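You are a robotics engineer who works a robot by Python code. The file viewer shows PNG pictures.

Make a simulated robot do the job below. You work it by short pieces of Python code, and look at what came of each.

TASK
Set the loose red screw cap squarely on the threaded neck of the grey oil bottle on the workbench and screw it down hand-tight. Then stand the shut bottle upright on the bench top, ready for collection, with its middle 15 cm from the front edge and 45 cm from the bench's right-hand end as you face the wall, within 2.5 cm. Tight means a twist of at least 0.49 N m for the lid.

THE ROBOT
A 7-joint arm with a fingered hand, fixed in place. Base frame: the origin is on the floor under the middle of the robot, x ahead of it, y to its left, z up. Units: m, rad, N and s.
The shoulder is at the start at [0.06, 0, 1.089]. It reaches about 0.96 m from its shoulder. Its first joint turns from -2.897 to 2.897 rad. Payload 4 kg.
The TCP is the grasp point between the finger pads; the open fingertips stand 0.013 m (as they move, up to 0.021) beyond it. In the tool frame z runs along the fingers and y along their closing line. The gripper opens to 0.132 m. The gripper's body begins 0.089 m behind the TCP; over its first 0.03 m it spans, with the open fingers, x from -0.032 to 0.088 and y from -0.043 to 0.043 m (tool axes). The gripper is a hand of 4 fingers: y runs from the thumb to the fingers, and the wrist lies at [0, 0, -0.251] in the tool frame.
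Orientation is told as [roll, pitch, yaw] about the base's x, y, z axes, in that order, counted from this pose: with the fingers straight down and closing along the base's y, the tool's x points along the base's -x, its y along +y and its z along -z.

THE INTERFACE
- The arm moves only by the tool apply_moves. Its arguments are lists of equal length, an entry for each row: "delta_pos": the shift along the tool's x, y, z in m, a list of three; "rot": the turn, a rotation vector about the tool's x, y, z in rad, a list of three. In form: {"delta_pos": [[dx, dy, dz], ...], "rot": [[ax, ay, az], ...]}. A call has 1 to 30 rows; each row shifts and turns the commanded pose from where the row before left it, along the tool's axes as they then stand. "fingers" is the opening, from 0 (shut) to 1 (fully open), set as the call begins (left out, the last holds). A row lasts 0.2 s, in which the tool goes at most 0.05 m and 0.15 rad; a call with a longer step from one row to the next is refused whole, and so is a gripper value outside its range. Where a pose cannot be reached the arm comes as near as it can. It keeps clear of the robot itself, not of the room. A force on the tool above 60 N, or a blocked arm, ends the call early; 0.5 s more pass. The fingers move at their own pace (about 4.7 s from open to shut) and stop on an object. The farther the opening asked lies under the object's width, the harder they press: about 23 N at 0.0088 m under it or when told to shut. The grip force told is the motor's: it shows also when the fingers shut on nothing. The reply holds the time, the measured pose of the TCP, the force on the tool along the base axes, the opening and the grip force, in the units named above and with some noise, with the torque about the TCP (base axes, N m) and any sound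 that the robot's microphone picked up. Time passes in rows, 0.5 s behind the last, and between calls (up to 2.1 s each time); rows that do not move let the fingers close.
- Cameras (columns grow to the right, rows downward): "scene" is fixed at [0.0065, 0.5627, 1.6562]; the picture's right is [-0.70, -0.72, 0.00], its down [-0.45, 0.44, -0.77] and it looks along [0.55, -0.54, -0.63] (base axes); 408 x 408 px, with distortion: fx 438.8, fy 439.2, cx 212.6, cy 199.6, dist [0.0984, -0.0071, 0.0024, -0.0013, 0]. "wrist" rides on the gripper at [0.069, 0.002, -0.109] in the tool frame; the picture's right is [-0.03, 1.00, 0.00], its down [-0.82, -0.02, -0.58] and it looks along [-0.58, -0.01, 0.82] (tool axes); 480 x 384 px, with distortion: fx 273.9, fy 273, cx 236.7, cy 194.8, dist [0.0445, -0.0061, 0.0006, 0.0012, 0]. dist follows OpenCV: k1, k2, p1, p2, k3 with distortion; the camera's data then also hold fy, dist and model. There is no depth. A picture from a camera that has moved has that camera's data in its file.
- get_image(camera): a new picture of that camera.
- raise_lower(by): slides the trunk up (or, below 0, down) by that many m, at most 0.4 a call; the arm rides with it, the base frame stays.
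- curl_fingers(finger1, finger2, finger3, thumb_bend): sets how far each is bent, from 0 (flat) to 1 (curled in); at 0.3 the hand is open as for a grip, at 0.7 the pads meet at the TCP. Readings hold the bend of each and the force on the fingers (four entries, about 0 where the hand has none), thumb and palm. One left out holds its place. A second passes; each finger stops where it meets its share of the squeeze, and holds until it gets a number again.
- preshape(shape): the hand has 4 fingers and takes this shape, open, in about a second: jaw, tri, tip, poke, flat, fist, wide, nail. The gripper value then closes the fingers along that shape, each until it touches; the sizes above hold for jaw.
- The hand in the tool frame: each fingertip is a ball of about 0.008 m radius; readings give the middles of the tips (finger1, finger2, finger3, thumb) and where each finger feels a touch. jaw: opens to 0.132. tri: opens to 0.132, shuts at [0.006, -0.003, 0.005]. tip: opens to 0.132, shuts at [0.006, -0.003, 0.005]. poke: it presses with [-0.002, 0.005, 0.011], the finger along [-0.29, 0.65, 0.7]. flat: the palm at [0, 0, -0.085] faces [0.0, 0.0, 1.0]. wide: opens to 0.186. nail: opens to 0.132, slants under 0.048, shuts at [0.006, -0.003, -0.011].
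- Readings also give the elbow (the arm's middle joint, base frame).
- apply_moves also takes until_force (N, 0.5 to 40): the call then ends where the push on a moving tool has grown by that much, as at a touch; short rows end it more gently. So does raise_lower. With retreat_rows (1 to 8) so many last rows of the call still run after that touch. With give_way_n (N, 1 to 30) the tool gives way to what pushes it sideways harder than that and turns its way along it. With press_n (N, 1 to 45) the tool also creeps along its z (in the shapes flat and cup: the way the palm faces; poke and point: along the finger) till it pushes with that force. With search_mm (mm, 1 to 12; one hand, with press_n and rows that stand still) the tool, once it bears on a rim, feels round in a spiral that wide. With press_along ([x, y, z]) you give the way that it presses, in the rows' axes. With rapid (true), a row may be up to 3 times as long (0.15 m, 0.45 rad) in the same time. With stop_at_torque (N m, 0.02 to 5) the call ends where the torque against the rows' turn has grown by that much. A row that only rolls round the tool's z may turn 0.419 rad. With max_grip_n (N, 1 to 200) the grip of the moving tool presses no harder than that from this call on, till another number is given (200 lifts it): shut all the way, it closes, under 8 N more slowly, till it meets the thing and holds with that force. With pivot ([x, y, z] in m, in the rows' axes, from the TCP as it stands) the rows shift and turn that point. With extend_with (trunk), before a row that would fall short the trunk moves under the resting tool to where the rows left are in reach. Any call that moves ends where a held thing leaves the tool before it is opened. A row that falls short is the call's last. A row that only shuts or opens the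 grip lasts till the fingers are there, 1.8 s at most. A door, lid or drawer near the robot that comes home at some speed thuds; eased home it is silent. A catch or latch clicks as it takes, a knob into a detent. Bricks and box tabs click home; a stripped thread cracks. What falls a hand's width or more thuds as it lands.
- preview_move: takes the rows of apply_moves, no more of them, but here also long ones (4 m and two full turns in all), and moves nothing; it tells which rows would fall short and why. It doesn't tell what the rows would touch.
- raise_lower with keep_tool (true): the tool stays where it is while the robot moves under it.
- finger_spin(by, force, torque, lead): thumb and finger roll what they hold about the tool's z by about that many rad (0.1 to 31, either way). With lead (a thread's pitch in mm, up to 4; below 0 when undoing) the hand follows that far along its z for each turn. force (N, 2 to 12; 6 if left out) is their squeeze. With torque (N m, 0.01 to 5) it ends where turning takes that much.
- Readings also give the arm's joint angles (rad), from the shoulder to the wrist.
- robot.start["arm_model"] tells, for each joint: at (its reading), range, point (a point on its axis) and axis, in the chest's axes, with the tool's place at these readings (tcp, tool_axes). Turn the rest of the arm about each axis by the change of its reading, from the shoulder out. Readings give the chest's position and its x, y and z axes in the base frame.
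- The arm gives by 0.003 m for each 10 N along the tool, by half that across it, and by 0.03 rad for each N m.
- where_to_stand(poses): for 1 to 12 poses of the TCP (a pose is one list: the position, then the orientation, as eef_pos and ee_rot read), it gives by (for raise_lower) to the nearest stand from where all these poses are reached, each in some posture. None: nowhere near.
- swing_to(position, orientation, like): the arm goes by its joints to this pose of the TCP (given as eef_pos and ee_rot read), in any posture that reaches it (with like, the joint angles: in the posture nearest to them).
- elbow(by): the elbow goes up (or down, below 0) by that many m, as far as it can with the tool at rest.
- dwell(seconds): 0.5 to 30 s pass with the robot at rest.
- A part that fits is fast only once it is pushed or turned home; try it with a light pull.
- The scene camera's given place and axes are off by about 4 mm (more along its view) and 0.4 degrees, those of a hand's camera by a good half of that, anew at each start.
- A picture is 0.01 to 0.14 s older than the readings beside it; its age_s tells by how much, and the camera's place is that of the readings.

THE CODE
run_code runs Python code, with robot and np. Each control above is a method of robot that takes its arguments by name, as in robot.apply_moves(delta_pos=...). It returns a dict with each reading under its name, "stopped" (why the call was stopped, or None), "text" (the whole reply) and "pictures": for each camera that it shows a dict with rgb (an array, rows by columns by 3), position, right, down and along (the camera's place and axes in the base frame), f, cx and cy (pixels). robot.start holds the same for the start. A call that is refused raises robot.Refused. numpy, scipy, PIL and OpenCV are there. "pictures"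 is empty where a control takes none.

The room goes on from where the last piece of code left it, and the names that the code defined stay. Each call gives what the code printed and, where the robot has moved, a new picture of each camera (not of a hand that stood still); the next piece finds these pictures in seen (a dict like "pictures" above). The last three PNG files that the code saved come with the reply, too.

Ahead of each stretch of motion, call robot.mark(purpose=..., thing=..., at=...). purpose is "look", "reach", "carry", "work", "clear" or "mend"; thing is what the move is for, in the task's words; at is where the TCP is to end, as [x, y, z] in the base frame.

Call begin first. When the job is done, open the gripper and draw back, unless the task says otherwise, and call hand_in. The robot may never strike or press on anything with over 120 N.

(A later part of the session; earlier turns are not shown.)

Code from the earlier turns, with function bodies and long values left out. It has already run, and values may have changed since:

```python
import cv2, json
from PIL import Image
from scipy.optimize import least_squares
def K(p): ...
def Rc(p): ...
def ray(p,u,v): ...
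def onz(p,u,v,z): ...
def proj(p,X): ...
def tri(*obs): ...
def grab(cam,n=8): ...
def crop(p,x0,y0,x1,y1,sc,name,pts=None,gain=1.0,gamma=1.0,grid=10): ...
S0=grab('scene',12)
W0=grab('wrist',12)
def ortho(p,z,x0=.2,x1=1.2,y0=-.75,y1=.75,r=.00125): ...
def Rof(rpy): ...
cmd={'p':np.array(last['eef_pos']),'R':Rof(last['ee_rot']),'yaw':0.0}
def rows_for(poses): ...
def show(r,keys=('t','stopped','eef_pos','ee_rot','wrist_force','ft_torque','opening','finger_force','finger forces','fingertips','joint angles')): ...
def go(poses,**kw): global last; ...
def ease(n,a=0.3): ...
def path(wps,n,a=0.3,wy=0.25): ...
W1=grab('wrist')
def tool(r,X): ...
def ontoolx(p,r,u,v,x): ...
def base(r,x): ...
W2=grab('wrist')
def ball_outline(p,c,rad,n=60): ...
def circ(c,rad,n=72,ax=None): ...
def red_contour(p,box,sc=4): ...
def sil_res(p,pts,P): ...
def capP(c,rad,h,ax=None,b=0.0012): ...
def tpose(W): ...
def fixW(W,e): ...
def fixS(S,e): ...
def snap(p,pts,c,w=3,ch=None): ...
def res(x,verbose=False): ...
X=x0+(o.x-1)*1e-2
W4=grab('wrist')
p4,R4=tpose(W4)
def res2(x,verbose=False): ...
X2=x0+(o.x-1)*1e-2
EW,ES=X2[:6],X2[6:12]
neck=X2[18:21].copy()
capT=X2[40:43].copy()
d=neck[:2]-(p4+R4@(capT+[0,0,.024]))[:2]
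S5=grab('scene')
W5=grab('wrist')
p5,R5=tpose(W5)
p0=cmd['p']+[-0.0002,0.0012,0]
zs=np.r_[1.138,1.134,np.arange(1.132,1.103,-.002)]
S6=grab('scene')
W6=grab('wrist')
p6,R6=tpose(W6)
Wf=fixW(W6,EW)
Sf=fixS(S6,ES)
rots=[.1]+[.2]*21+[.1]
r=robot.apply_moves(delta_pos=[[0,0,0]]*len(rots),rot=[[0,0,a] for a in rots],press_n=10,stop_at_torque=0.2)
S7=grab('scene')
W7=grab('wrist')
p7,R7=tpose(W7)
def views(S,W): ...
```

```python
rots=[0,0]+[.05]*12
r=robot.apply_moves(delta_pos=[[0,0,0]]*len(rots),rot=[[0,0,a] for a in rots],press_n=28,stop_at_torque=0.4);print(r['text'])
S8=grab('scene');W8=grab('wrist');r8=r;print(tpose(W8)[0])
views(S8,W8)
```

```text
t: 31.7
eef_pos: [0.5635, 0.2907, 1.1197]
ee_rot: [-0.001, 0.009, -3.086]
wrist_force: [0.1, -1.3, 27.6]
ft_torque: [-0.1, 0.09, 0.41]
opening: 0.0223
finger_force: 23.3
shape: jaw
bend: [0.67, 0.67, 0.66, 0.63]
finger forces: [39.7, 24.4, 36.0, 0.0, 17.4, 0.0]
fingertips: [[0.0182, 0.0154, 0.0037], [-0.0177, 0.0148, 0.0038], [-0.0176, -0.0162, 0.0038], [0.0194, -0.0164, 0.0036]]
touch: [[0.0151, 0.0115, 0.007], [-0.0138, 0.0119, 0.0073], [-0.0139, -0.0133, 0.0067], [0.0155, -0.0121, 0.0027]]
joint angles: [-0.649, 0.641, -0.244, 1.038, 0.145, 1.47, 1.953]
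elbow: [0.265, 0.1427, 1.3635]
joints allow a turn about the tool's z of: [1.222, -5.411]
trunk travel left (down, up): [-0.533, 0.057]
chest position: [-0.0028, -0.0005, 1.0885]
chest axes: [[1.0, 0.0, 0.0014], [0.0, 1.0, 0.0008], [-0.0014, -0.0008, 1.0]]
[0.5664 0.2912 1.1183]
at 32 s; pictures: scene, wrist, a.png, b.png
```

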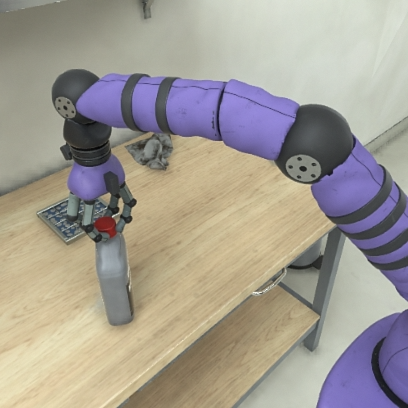

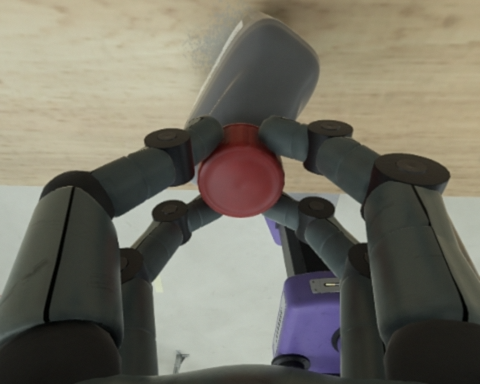

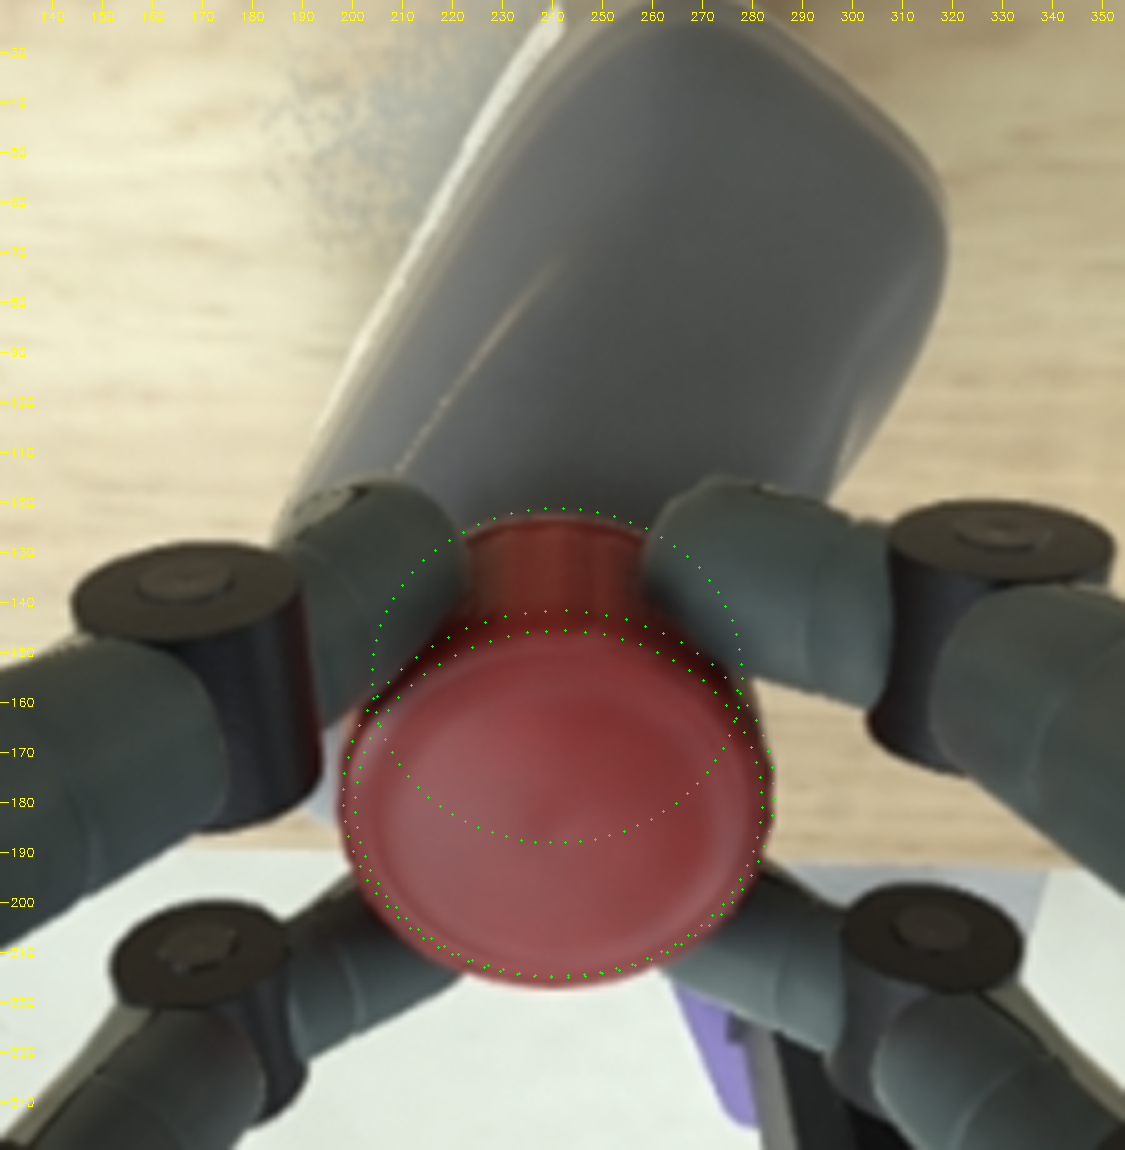

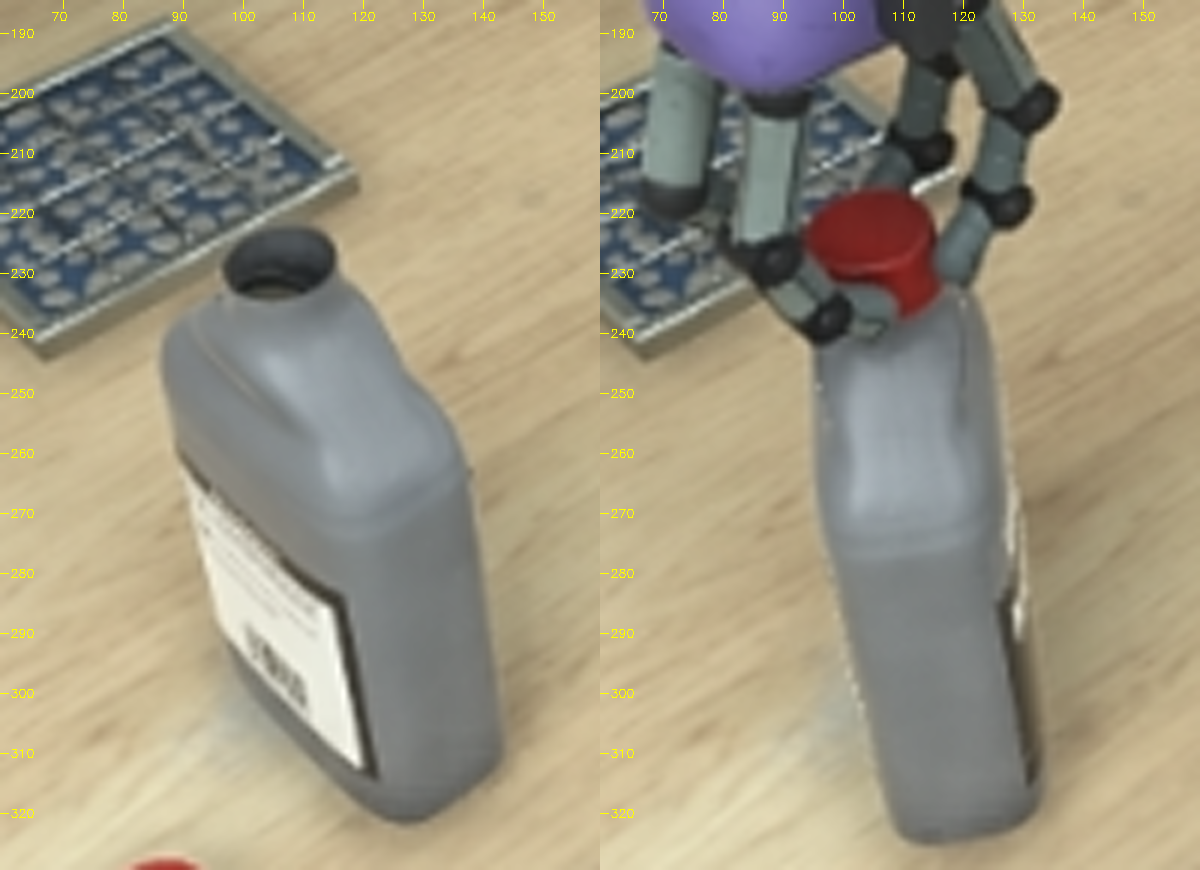

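```python
rots=[0,0]+[.04]*8
r=robot.apply_moves(delta_pos=[[0,0,0]]*len(rots),rot=[[0,0,a] for a in rots],press_n=45,stop_at_torque=0.45);print(r['text'])
S9=grab('scene');W9=grab('wrist');r9=r;print(tpose(W9)[0])
views(S9,W9)
```

```text
t: 34.4
eef_pos: [0.5634, 0.2898, 1.118]
ee_rot: [-0.01, 0.013, 2.885]
wrist_force: [-1.9, -0.1, 41.9]
ft_torque: [-0.07, 0.12, 0.56]
opening: 0.0233
finger_force: 22.4
shape: jaw
bend: [0.67, 0.67, 0.66, 0.63]
finger forces: [46.0, 25.9, 42.7, 0.1, 19.6, 0.0]
fingertips: [[0.0176, 0.0134, 0.0028], [-0.0187, 0.0143, 0.0029], [-0.0186, -0.0167, 0.0028], [0.0194, -0.0164, 0.0036]]
touch: [[0.0138, 0.0123, 0.008], [-0.0138, 0.0125, 0.0079], [-0.014, -0.0133, 0.0077], [0.0155, -0.0128, 0.0025]]
joint angles: [-0.682, 0.642, -0.309, 1.049, 0.185, 1.461, 2.241]
elbow: [0.2598, 0.1477, 1.3633]
joints allow a turn about the tool's z of: [0.873, -5.76]
trunk travel left (down, up): [-0.533, 0.057]
chest position: [-0.0014, 0.0001, 1.0876]
chest axes: [[1.0, 0.0, 0.0023], [0.0, 1.0, 0.0011], [-0.0023, -0.0011, 1.0]]
[0.5646 0.2903 1.1183]
at 34 s; pictures: scene, wrist, a.png, b.png
```

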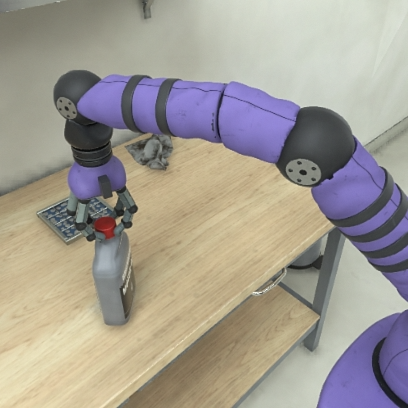

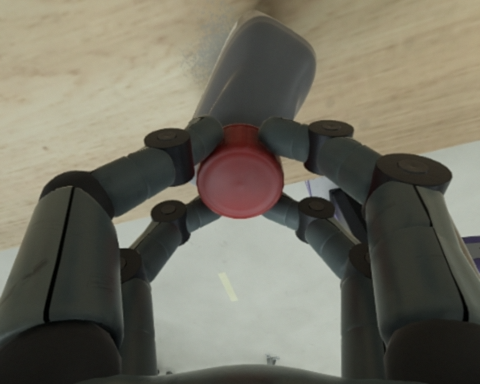

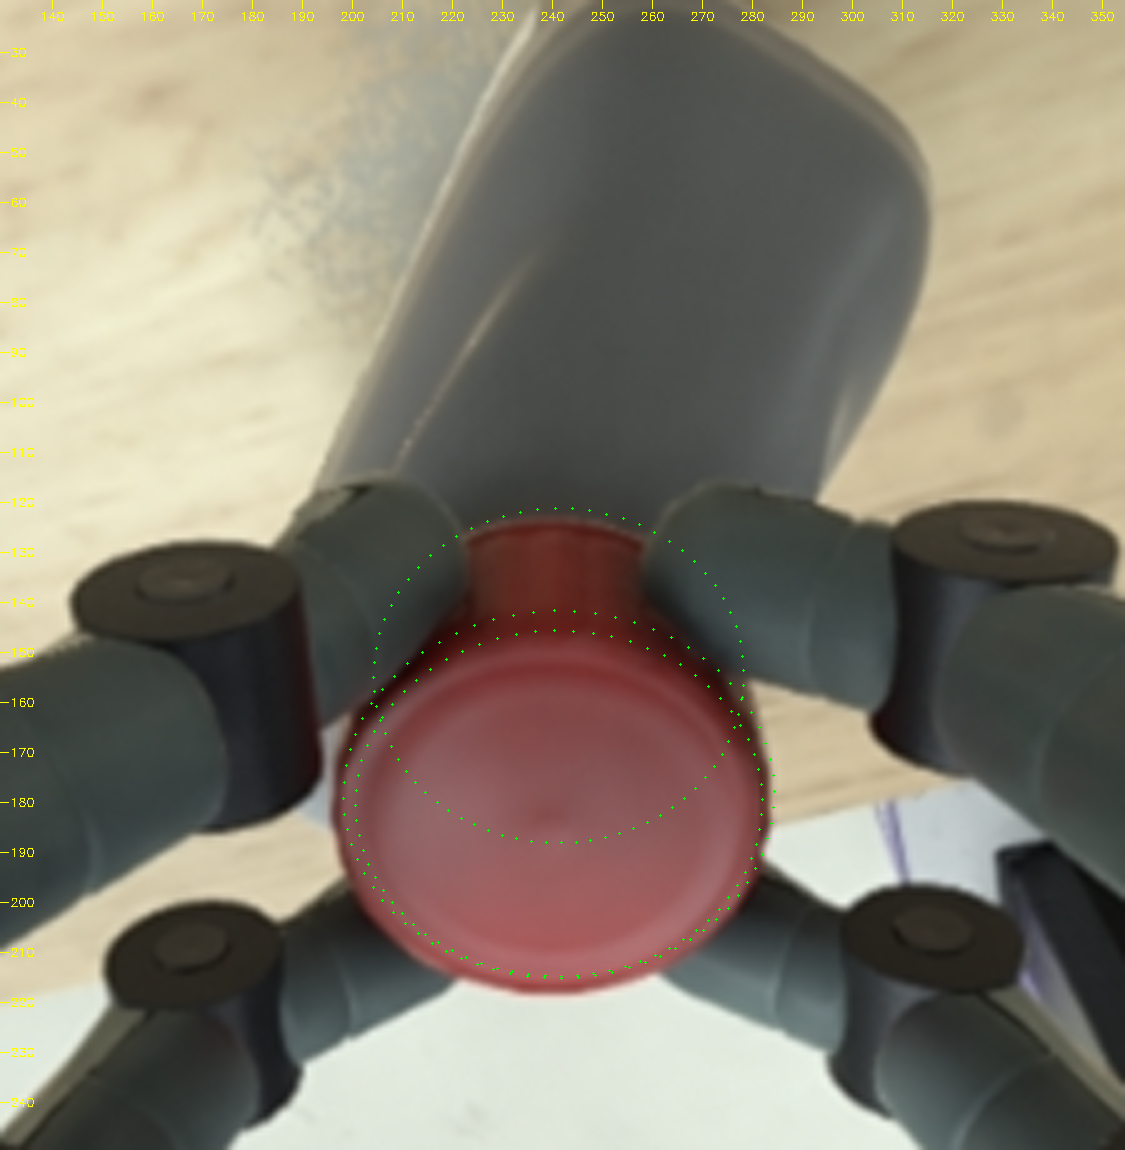

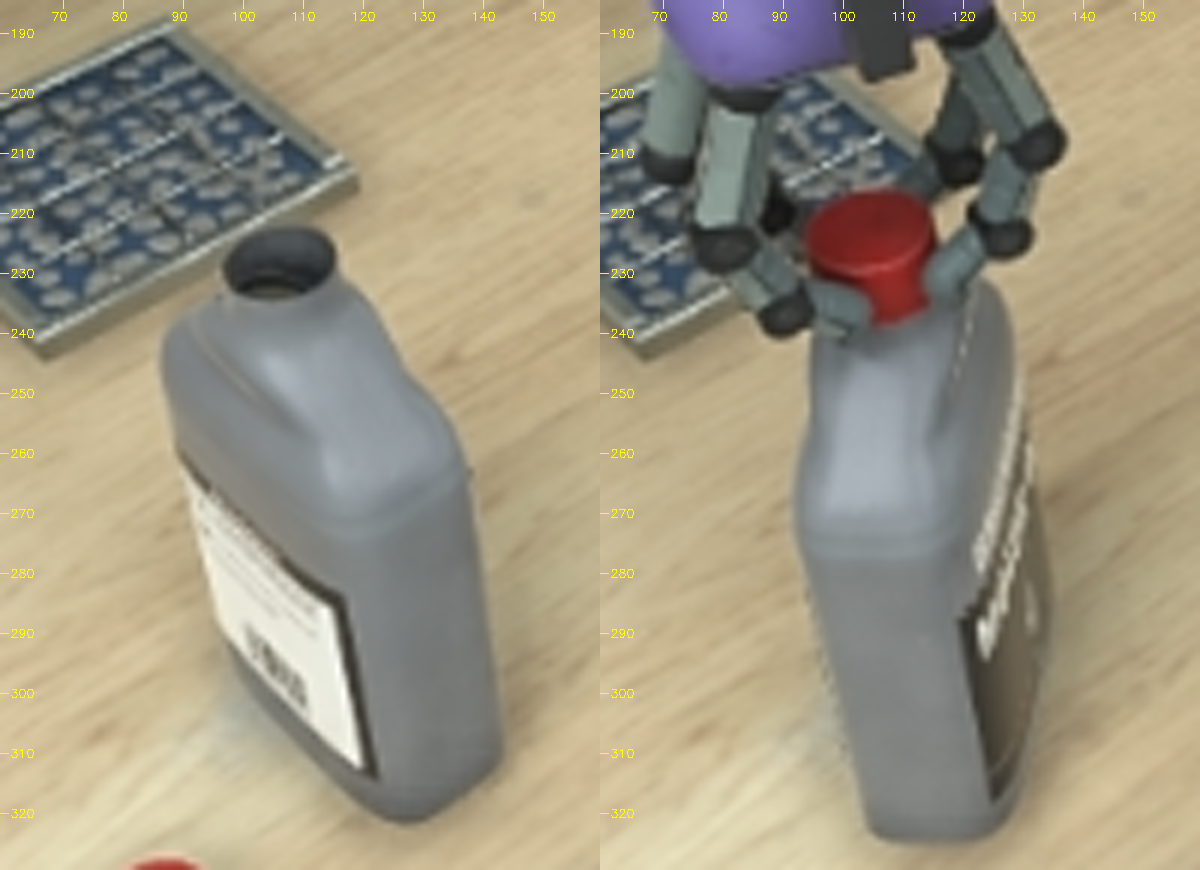

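```python
r=robot.dwell(seconds=0.5);print(r['text'])
# bottle rotation relative to the hand, from the top-down remap of the shoulder
def polar(W,zt):
    p,R=tpose(W);Wf=fixW(W,EW);g=np.arange(-.08,.08,.00025);Yg,Xg=np.meshgrid(g,-g)
    P=p+np.c_[Xg.ravel(),Yg.ravel(),np.full(Xg.size,zt)]@R.T
    c=(P-Wf['position'])@Rc(Wf).T;x=c[:,0]/c[:,2];y=c[:,1]/c[:,2];r2_=x*x+y*y;gg=1+W['dist'][0]*r2_+W['dist'][1]*r2_**2
    return cv2.remap(W['rgb'].astype(np.float32),(W['f']*x*gg+W['cx']).reshape(Xg.shape).astype(np.float32),(W['fy']*y*gg+W['cy']).reshape(Xg.shape).astype(np.float32),cv2.INTER_CUBIC).clip(0,255).astype(np.uint8)
Image.fromarray(np.hstack([polar(W,.05)[:400,120:560] for W in(W7,W8,W9)])).save('a.png')
```

```text
t: 34.9
eef_pos: [0.5634, 0.2898, 1.118]
ee_rot: [-0.012, 0.013, 2.885]
wrist_force: [-0.6, -0.7, 44.0]
mean force: [-0.9, -0.16, 43.2]
ft_torque: [-0.08, 0.16, 0.62]
opening: 0.0233
finger_force: 22.9
shape: jaw
bend: [0.67, 0.67, 0.66, 0.63]
finger forces: [45.9, 25.8, 42.8, 0.0, 19.6, 0.0]
fingertips: [[0.0176, 0.0134, 0.0028], [-0.0187, 0.0143, 0.0029], [-0.0186, -0.0167, 0.0028], [0.0194, -0.0164, 0.0036]]
touch: [[0.0139, 0.0118, 0.008], [-0.014, 0.012, 0.0079], [-0.0144, -0.0139, 0.008], [0.0158, -0.013, 0.0032]]
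joint angles: [-0.682, 0.642, -0.309, 1.049, 0.185, 1.461, 2.243]
elbow: [0.2598, 0.1477, 1.3633]
trunk travel left (down, up): [-0.533, 0.057]
chest position: [-0.0015, -0.0, 1.0876]
chest axes: [[1.0, 0.0, 0.0024], [0.0, 1.0, 0.0011], [-0.0024, -0.0011, 1.0]]
at 35 s; pictures: scene, wrist, a.png
```

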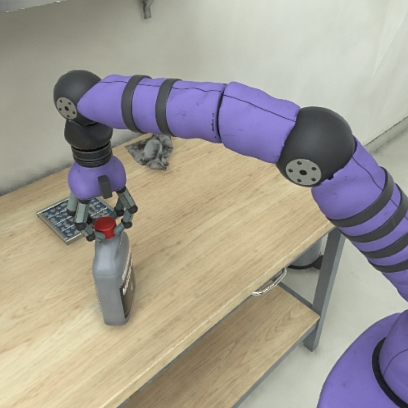

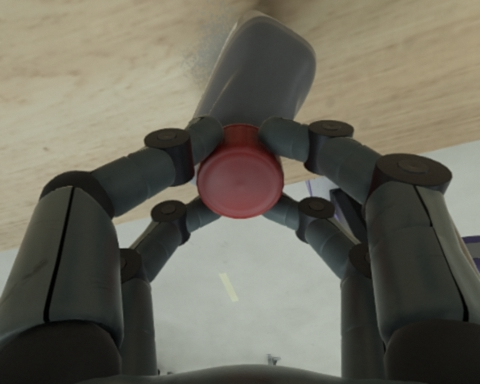

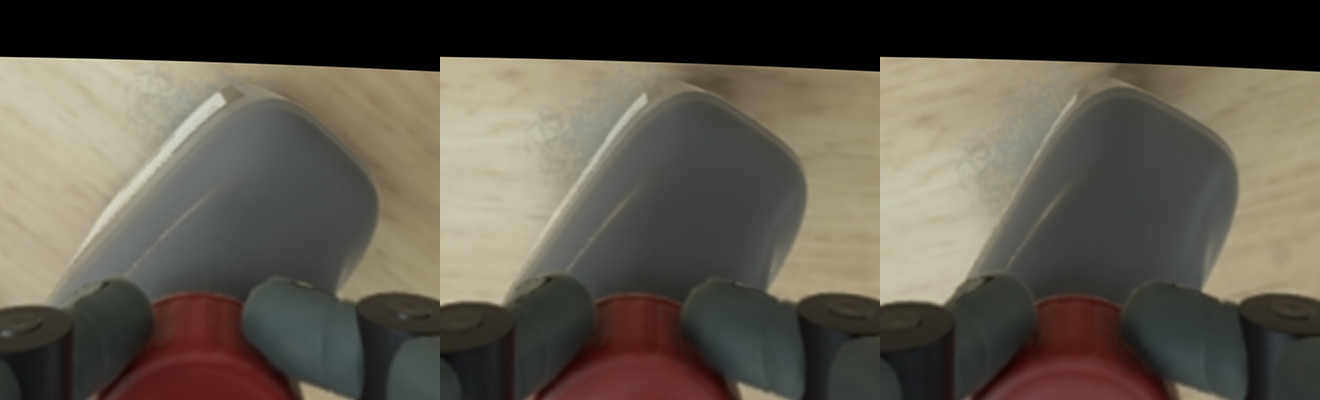

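```python
dz=[.0012,.0009,.0005,0,0,0];rots=[.02,.03,.04,.04,.04,.02]
r=robot.apply_moves(delta_pos=[[0,0,z] for z in dz],rot=[[0,0,a] for a in rots],stop_at_torque=0.25);print(r['text'])
S10=grab('scene');W10=grab('wrist');r10=r;print(tpose(W10)[0])
views(S10,W10)
Image.fromarray(np.hstack([polar(W,.05)[:400,120:560] for W in(W8,W9,W10)])).save('c.png')
```

```text
t: 36.3
eef_pos: [0.5632, 0.2893, 1.1178]
ee_rot: [-0.017, 0.011, 2.703]
wrist_force: [-1.0, -1.5, 49.7]
ft_torque: [-0.13, 0.14, 0.67]
opening: 0.0233
finger_force: 22.5
shape: jaw
bend: [0.67, 0.67, 0.66, 0.63]
finger forces: [49.6, 26.2, 45.1, 0.1, 20.0, 0.0]
fingertips: [[0.0176, 0.0134, 0.0028], [-0.0182, 0.0145, 0.0035], [-0.0186, -0.0167, 0.0028], [0.0194, -0.0164, 0.0036]]
touch: [[0.0145, 0.0118, 0.008], [-0.0139, 0.0125, 0.0079], [-0.0141, -0.0134, 0.0075], [0.015, -0.0124, 0.0032]]
joint angles: [-0.702, 0.642, -0.346, 1.058, 0.209, 1.456, 2.409]
elbow: [0.2591, 0.1521, 1.3623]
joints allow a turn about the tool's z of: [0.698, -5.934]
trunk travel left (down, up): [-0.533, 0.057]
chest position: [-0.0017, -0.0004, 1.0876]
chest axes: [[1.0, 0.0, 0.0025], [0.0, 1.0, 0.0015], [-0.0025, -0.0015, 1.0]]
[0.5652 0.2898 1.1186]
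at 36 s; pictures: scene, wrist, a.png, b.png, c.png
```

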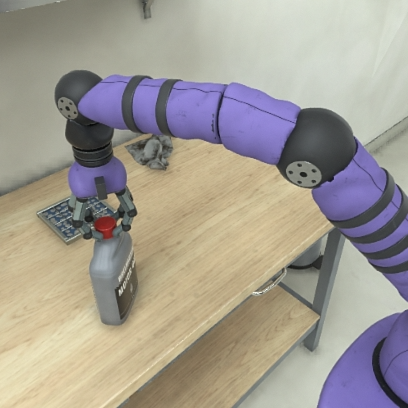

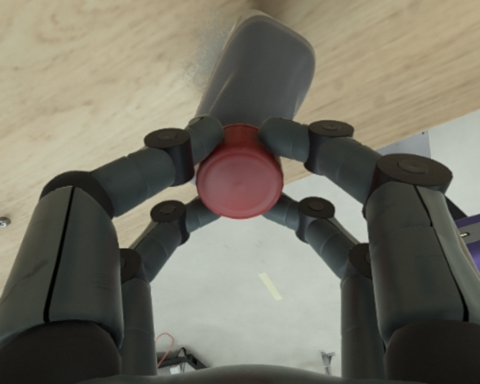

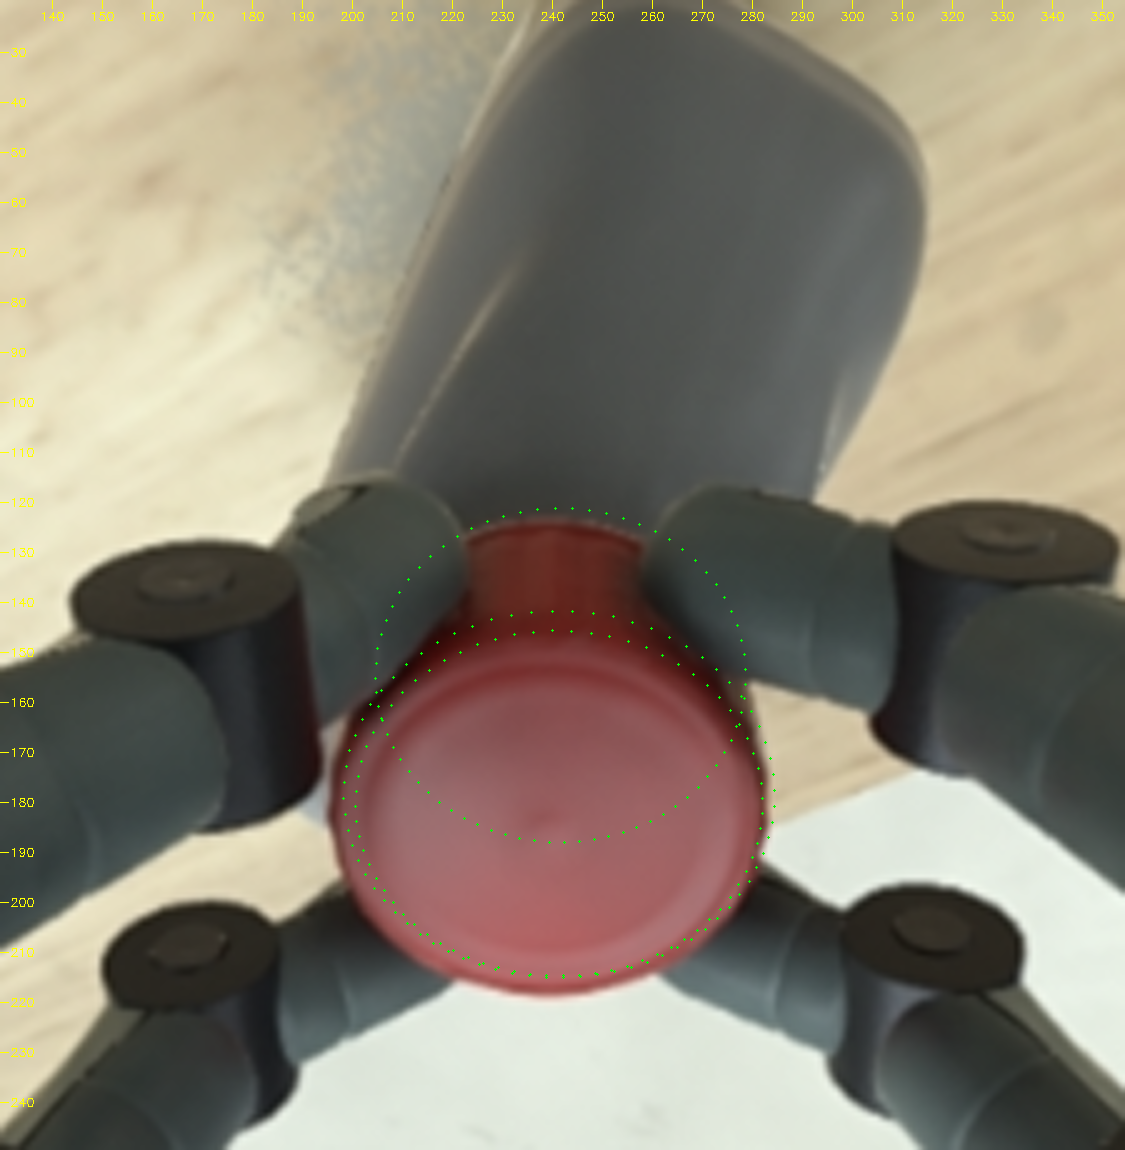

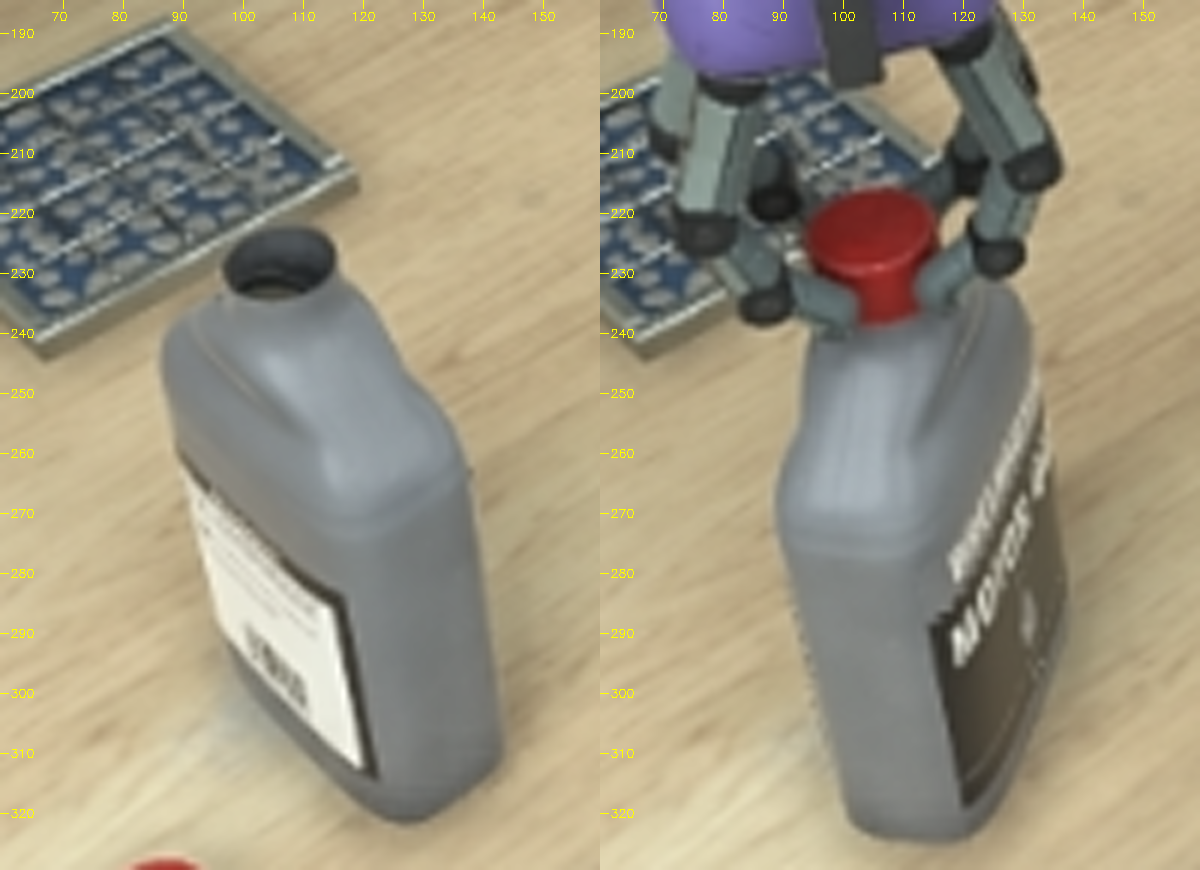

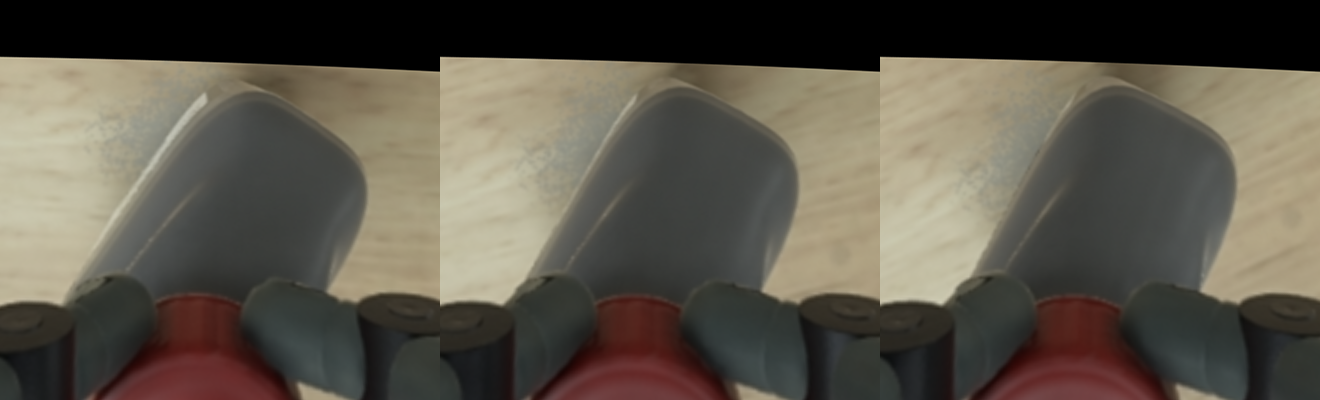

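```python
def snapline(p,a,b,n,w=2.5,ch=(1,0,-1)):
    a=np.array(a,float);b=np.array(b,float);t=(b-a)/np.linalg.norm(b-a);nn=np.array([-t[1],t[0]])
    return np.array([snap(p,[q],q-nn,w,ch=ch)[0] for q in np.linspace(a,b,n)])
rightE=np.r_[snapline(S0,(308,135.6),(386,171.3),14),snapline(S0,(234,101.5),(254,110.6),5)]
frontE=np.array([(389.3,173),(375,184.8),(340,212),(322,226),(160,359),(180,343)],float)
p0_,R0_=tpose(W0)
tipS=[]
Sf=fixS(S0,ES)
for sx in(1,-1):
    for sy in(1,-1):
        c3=p0_+R0_@[.018*sx,.074*sy,.005];o_=ball_outline(Sf,c3,.008,24);c=o_.mean(0);k=((o_-c)/np.linalg.norm(o_-c,axis=1)[:,None])[:,1]>0.1
        tipS.append((c3,snap(S0,o_[k],c,2.5)))
extra={'shelfcorner':((319.3,316.7),(118.7,50.7)),'ragtip':((166,170),(217.5,253.3)),'ragL':((124.7,146.5),(223,296.7))}
def res3(x):
    a=res2(x[:43]);Sf=fixS(S0,x[6:12]);zt=x[43];b=[]
    for c3,pts in tipS:
        D=np.array([ray(Sf,*q)[1] for q in pts]);b.append((np.linalg.norm(np.cross(D,c3-Sf['position']),axis=1)-.008)/.003)
    P=np.array([onz(Sf,*q,zt) for q in rightE]);b.append((P[:,1]-x[44]-x[46]*(P[:,0]-.55))/.003)
    P=np.array([onz(Sf,*q,zt) for q in frontE]);b.append((P[:,0]-x[45]+x[46]*(P[:,1]+.085))/.002)
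    b.append([(zt-(x[15]-x[17]))/.002,(zt-x[24])/.002,(zt-x[27])/.002])
    for s_,w_ in extra.values():
        o1,d1=ray(Sf,*s_);o2,d2=ray(fixW(W0,x[:6]),*w_);n=np.cross(d1,d2);b.append([(o1-o2)@n/np.linalg.norm(n)/.004])
    return np.concatenate([a]+b)
x0=np.r_[X2,.899,-.535,.402,0]
o=least_squares(lambda d:res3(x0+(d-1)*1e-2),np.ones(len(x0)),diff_step=1e-3,loss='soft_l1');X3=x0+(o.x-1)*1e-2
print('ES',X3[6:12],'zt,right,front,skew',X3[43:])
for n,e in(('raw',np.zeros(6)),('X',X[6:12]),('X2',X2[6:12]),('X3',X3[6:12])):print(n,onz(fixS(S0,e),389.5,173,X3[43]),onz(fixS(S0,e),*rightE[6],X3[43]))
Sf=fixS(S0,X3[6:12])
crop(S0,220,80,408,190,6,'a.png',pts=np.concatenate([rightE]+[ball_outline(Sf,c3,.008,24) for c3,_ in tipS]))
# footprint of the bottle at the start against its neck
Wf=fixW(W1,X3[:6]);print('near end',onz(Wf,247,74,0.903),'neck',X3[18:21])
Wf=fixW(W2,X3[:6]);print('ends',onz(Wf,187.5,228,0.91),onz(Wf,322,246,0.91))
Wf=fixW(W4,X3[:6]);print('shoulder ends',[ (onz(Wf,170,90,z),onz(Wf,317.5,96,z)) for z in(1.05,1.07)])
```

```text
ES [ 0.0032 -0.0012  0.0061  0.0022 -0.0008  0.0054] zt,right,front,skew [ 0.8958 -0.552   0.4065  0.0025]
raw [ 0.4012 -0.5412  0.8958] [ 0.5538 -0.5427  0.8958]
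X [ 0.4094 -0.5442  0.8958] [ 0.5617 -0.5444  0.8958]
X2 [ 0.4059 -0.5495  0.8958] [ 0.5587 -0.5492  0.8958]
X3 [ 0.407  -0.5516  0.8958] [ 0.5602 -0.5516  0.8958]
near end [0.508  0.2905 0.903 ] neck [0.5663 0.2889 1.1099]
ends [0.5068 0.3041 0.91  ] [0.6187 0.311  0.91  ]
shoulder ends [(array([0.6238, 0.2986, 1.05  ]), array([0.5117, 0.269 , 1.05  ])), (array([0.6207, 0.2923, 1.07  ]), array([0.5186, 0.2653, 1.07  ]))]
at 36 s; pictures: a.png
```

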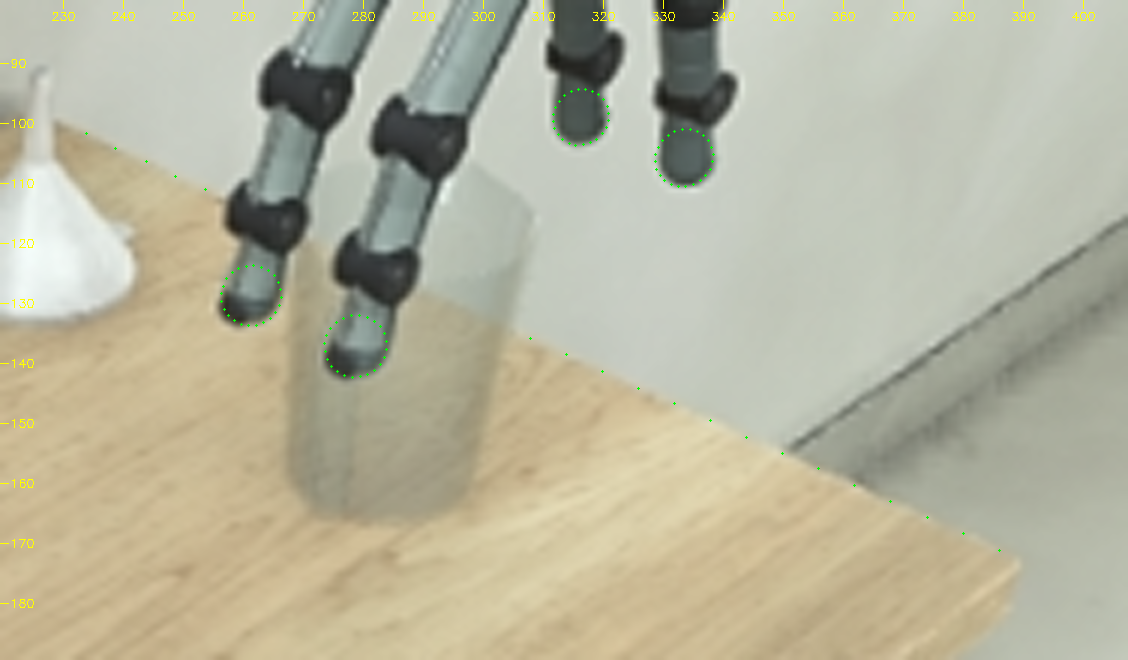

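```python
robot.mark(purpose='carry',thing='grey oil bottle',at=[0.556,-0.099,1.12])
cmd['p']=np.array([0.5635,0.2898,1.103]);cmd['yaw']=1.8984-4.4-.6-.32-.19;cmd['R']=Rof([0,0,cmd['yaw']])
p0=cmd['p'].copy();y0=cmd['yaw'];goal=np.array([0.5545,-0.099])
z=np.r_[p0[2]+0.05*ease(8),np.full(17,p0[2]+.05)];z[-7:]-=0.014*ease(7)
s=np.r_[np.zeros(5),ease(20)]
ps=[(np.r_[p0[:2]+(goal-p0[:2])*s[i],z[i]],y0+1.0*s[i]) for i in range(25)]
dp,dr=rows_for(ps);print(robot.preview_move(delta_pos=dp,rot=dr)['text'])
r=go(ps);print(r['text'])
S11=grab('scene');W11=grab('wrist');r11=r;print(tpose(W11)[0])
crop(W11,0,0,480,384,3,'a.png',grid=20,pts=proj(fixW(W11,EW),[[x,-.549,.897] for x in np.arange(.405,1.08,.01)]+[[.405,y,.897] for y in np.arange(-.549,.1,.01)]))
crop(S11,140,60,408,300,4,'b.png',grid=20)
```

```text
every row is in reach
fingertips at the last pose, as now bent (base frame): [[0.579, -0.102, 1.125], [0.548, -0.12, 1.124], [0.532, -0.094, 1.124], [0.566, -0.075, 1.125]]
t: 42.3
eef_pos: [0.5558, -0.0986, 1.1272]
ee_rot: [0.004, 0.0, -2.611]
wrist_force: [0.5, -1.0, -8.5]
ft_torque: [0.0, 0.02, 0.01]
opening: 0.0212
finger_force: 22.9
shape: jaw
bend: [0.67, 0.67, 0.66, 0.64]
finger forces: [27.0, 22.1, 24.8, 0.0, 17.4, 0.1]
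fingertips: [[0.0183, 0.0153, 0.0031], [-0.0181, 0.015, 0.0037], [-0.018, -0.0158, 0.0044], [0.0201, -0.0166, 0.0035]]
touch: [[0.0155, 0.0118, 0.0055], [-0.014, 0.0114, 0.0057], [-0.0154, -0.0134, 0.0045], [0.016, -0.0136, 0.0033]]
joint angles: [-0.024, 0.401, -0.311, 1.405, 0.119, 1.349, 0.75]
elbow: [0.2356, -0.0086, 1.4148]
joints allow a turn about the tool's z of: [2.967, -4.014]
trunk travel left (down, up): [-0.533, 0.057]
chest position: [-0.0002, -0.0014, 1.0878]
chest axes: [[1.0, 0.0, -0.0006], [0.0, 1.0, 0.0], [0.0006, 0.0, 1.0]]
[ 0.5588 -0.0982  1.1276]
at 42 s; pictures: scene, wrist, a.png, b.png
```

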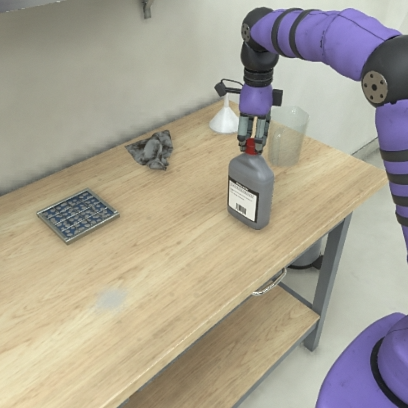

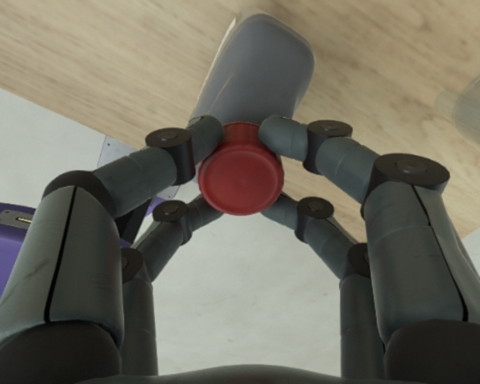

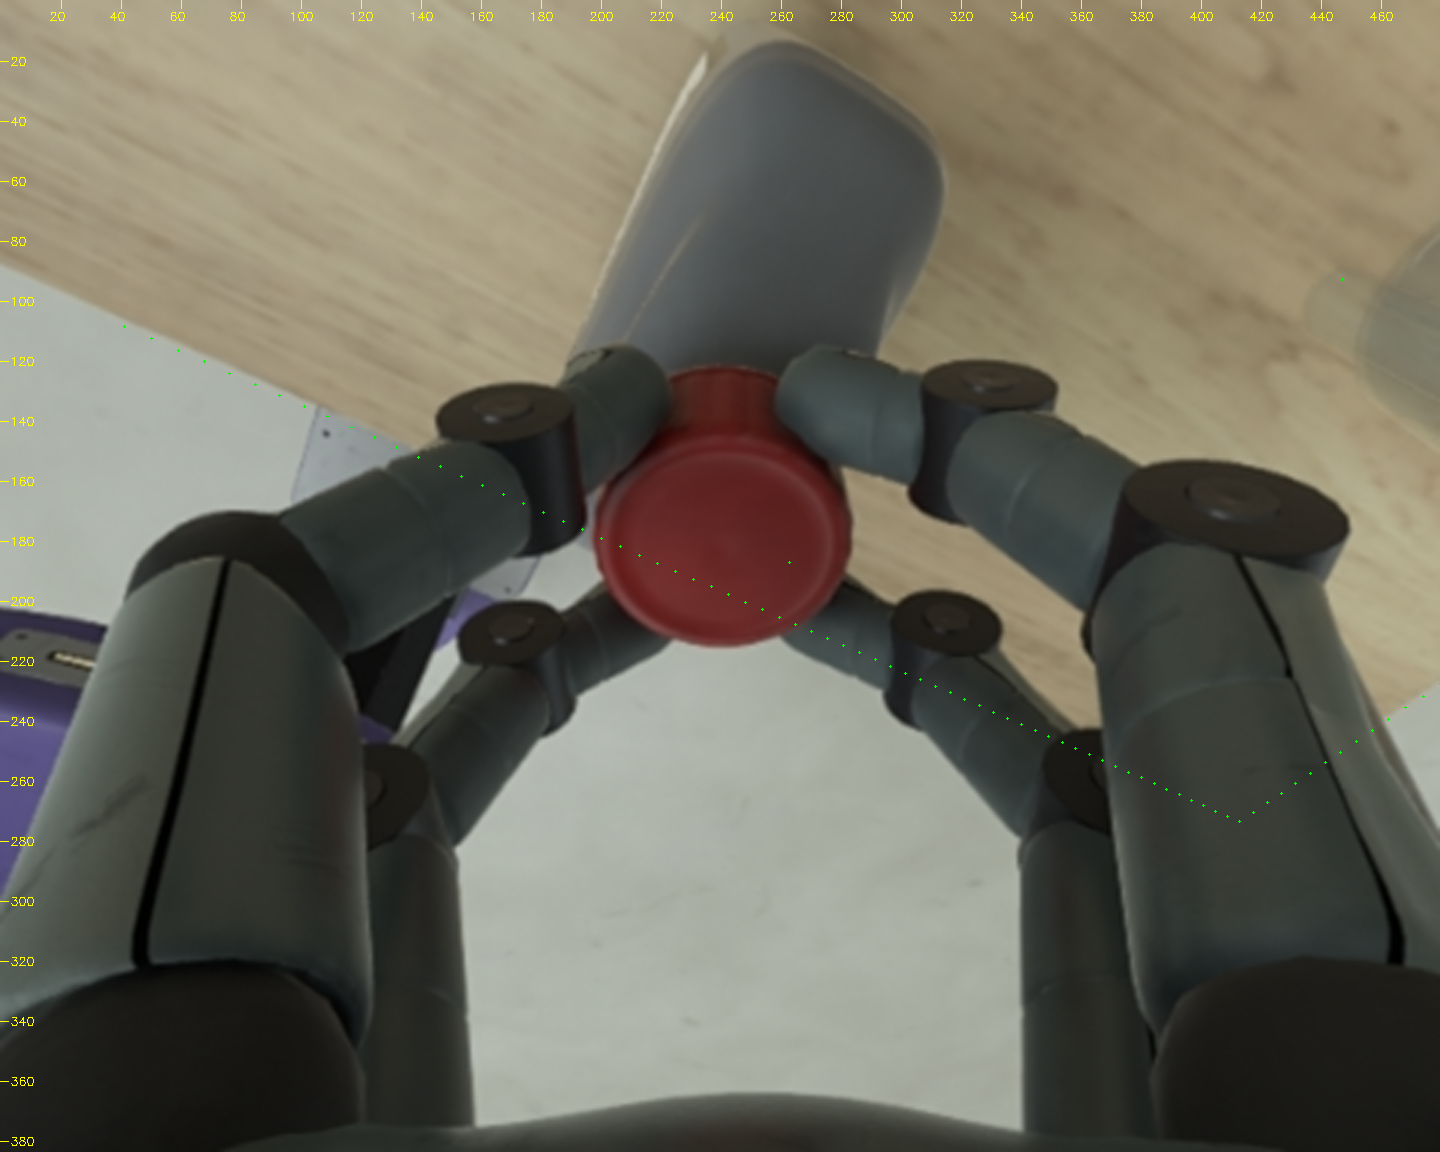

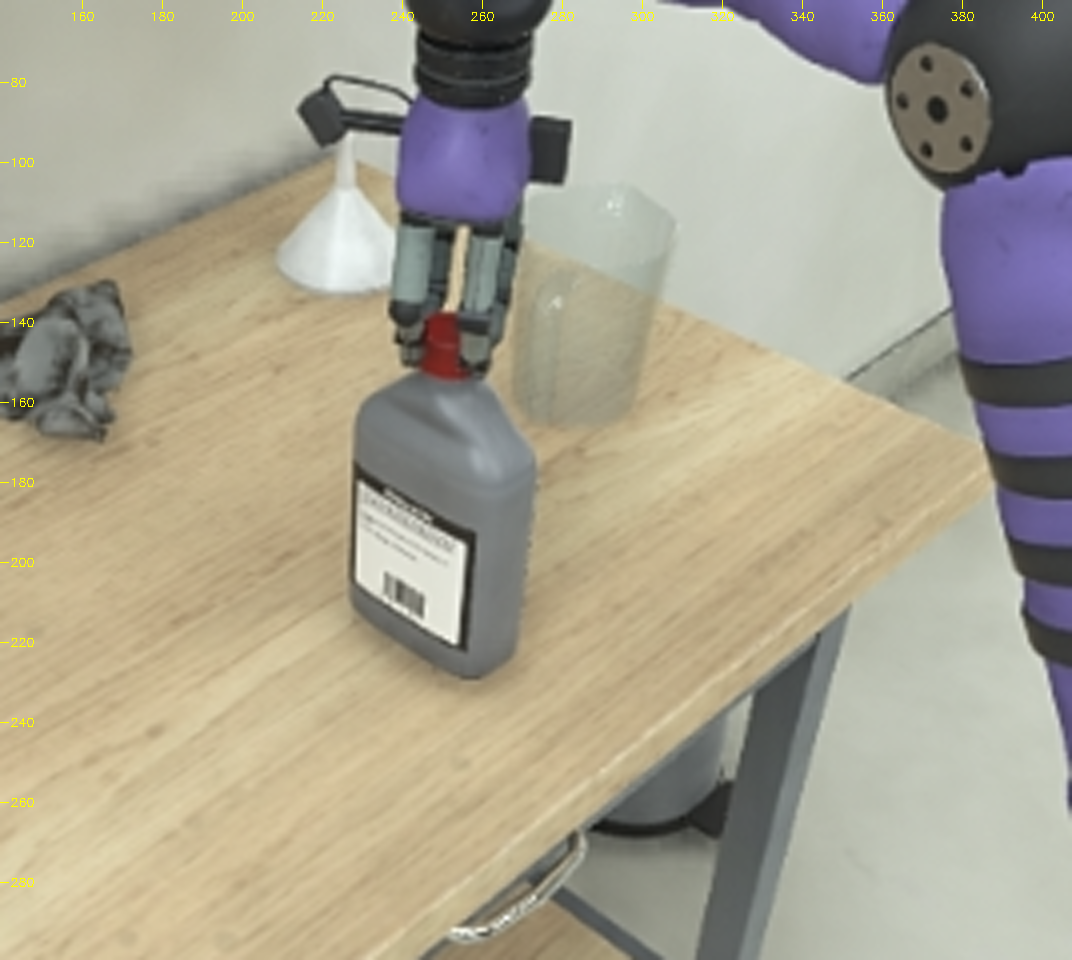

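```python
Wf=fixW(W11,EW)
fe=np.array([onz(Wf,*q,.897) for q in snapline(W11,(5,90),(100,132),8,4)]);re=np.array([onz(Wf,*q,.897) for q in snapline(W11,(466,235.5),(477,228.5),4,3)])
print('front',fe[:,0],'right',re[:,1])
p11=tpose(W11)[0];print('from front',p11[0]-fe[:,0].mean(),'from right',p11[1]-re[:,1].mean())
d=np.clip([fe[:,0].mean()*.5+.405*.5+.15-p11[0],re[:,1].mean()*.5-.549*.5+.45-p11[1]],-.005,.005);print(d)
p0=cmd['p'].copy()
ps=[(np.r_[p0[:2]+d*min(1,(i+1)/2),p0[2]-.0018*(i+1)],cmd['yaw']) for i in range(10)]
r=go(ps,until_force=8);print(r['text'])
```

```text
front [0.408  0.4085 0.4079 0.4078 0.4081 0.4084 0.4086 0.4079] right [-0.5465 -0.5469 -0.547  -0.547 ]
from front 0.15063919151760385 from right 0.4486365551674335
[-0.0022  0.0003]
t: 44.4
eef_pos: [0.5542, -0.0997, 1.1204]
ee_rot: [0.003, -0.002, -2.611]
wrist_force: [0.2, -1.4, -7.2]
ft_torque: [-0.01, -0.02, 0.02]
opening: 0.0212
finger_force: 22.9
shape: jaw
bend: [0.67, 0.67, 0.66, 0.64]
finger forces: [27.7, 22.1, 24.8, 0.0, 17.6, 0.1]
fingertips: [[0.0183, 0.0153, 0.0031], [-0.0176, 0.0144, 0.004], [-0.018, -0.0158, 0.0044], [0.0201, -0.0166, 0.0035]]
touch: [[0.0154, 0.0121, 0.0046], [-0.0136, 0.0122, 0.0059], [-0.0149, -0.0127, 0.0055], [0.0165, -0.013, 0.0049]]
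joint angles: [-0.024, 0.398, -0.311, 1.431, 0.119, 1.328, 0.747]
elbow: [0.234, -0.0071, 1.4148]
joints allow a turn about the tool's z of: [2.967, -4.014]
trunk travel left (down, up): [-0.533, 0.057]
chest position: [-0.0001, -0.0015, 1.0877]
chest axes: [[1.0, 0.0, -0.0007], [0.0, 1.0, 0.0001], [0.0007, -0.0001, 1.0]]
stopped in row 8: the force on the tool changed by as much as was asked; the commanded pose now lies on the row's line, as far along as the tool got
at 44 s; pictures: scene, wrist
```

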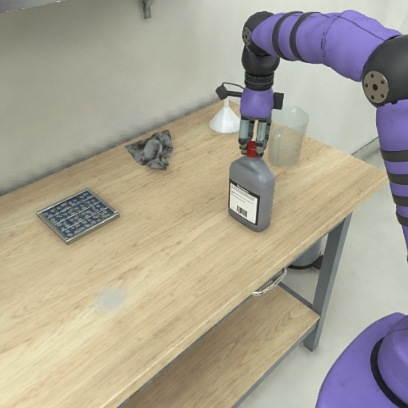

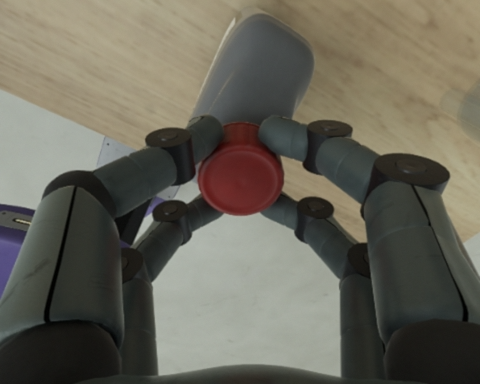

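```python
r=robot.apply_moves(delta_pos=[[0,0,.0015],[0,0,.0012]],rot=[[0,0,0]]*2);show(r,('eef_pos','wrist_force','ft_torque'))
if r['wrist_force'][2]>-4:
    robot.mark(purpose='clear',thing='grey oil bottle',at=[0.52,-0.099,1.25])
    r=robot.apply_moves(delta_pos=[[0,0,0]],rot=[[0,0,0]],fingers=0.42);show(r,('eef_pos','wrist_force','opening','finger forces'))
    if r['opening']>0.04:
        cmd['p']=np.array(r['eef_pos'])
        x,y,z=cmd['p']
        r=go(path([[x,y,z+.04,cmd['yaw']],[0.52,y,1.25,cmd['yaw']]],8));print(r['text'])
S12=grab('scene');W12=grab('wrist')
crop(W12,0,0,480,384,3,'a.png',grid=20)
crop(S12,205,110,315,240,9,'b.png',grid=20)
Image.fromarray(np.hstack([S0['rgb'],S12['rgb'],np.clip(np.abs(S0['rgb']-S12['rgb'])*3,0,255)]).astype(np.uint8)).resize((1836,612)).save('c.png')
```

```text
eef_pos [0.5537, -0.0995, 1.12]
wrist_force [0.6, 0.0, -3.1]
ft_torque [0.0, -0.03, 0.01]
eef_pos [0.5538, -0.0996, 1.1202]
wrist_force [0.7, -0.3, -0.5]
opening 0.0555
finger forces [0.0, 0.1, 0.1, 0.0, 0.0, 0.1]
t: 49.4
eef_pos: [0.5204, -0.0979, 1.2479]
ee_rot: [0.0, 0.001, -2.61]
wrist_force: [0.5, -0.6, -0.9]
ft_torque: [0.03, 0.0, -0.03]
opening: 0.0551
finger_force: 0.0
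shape: jaw
bend: [0.53, 0.53, 0.53, 0.53]
finger forces: [0.0, 0.1, 0.1, 0.0, 0.1, 0.2]
fingertips: [[0.0181, 0.0365, 0.0048], [-0.0182, 0.0357, 0.0058], [-0.0179, -0.0356, 0.0049], [0.0187, -0.036, 0.0054]]
joint angles: [-0.009, 0.311, -0.319, 1.173, 0.098, 1.672, 0.752]
elbow: [0.2069, -0.0131, 1.4263]
joints allow a turn about the tool's z of: [2.443, -3.84]
trunk travel left (down, up): [-0.533, 0.057]
chest position: [-0.0006, -0.0014, 1.0878]
chest axes: [[1.0, 0.0, -0.0002], [0.0, 1.0, 0.0], [0.0002, 0.0, 1.0]]
at 49 s; pictures: scene, wrist, a.png, b.png, c.png
```

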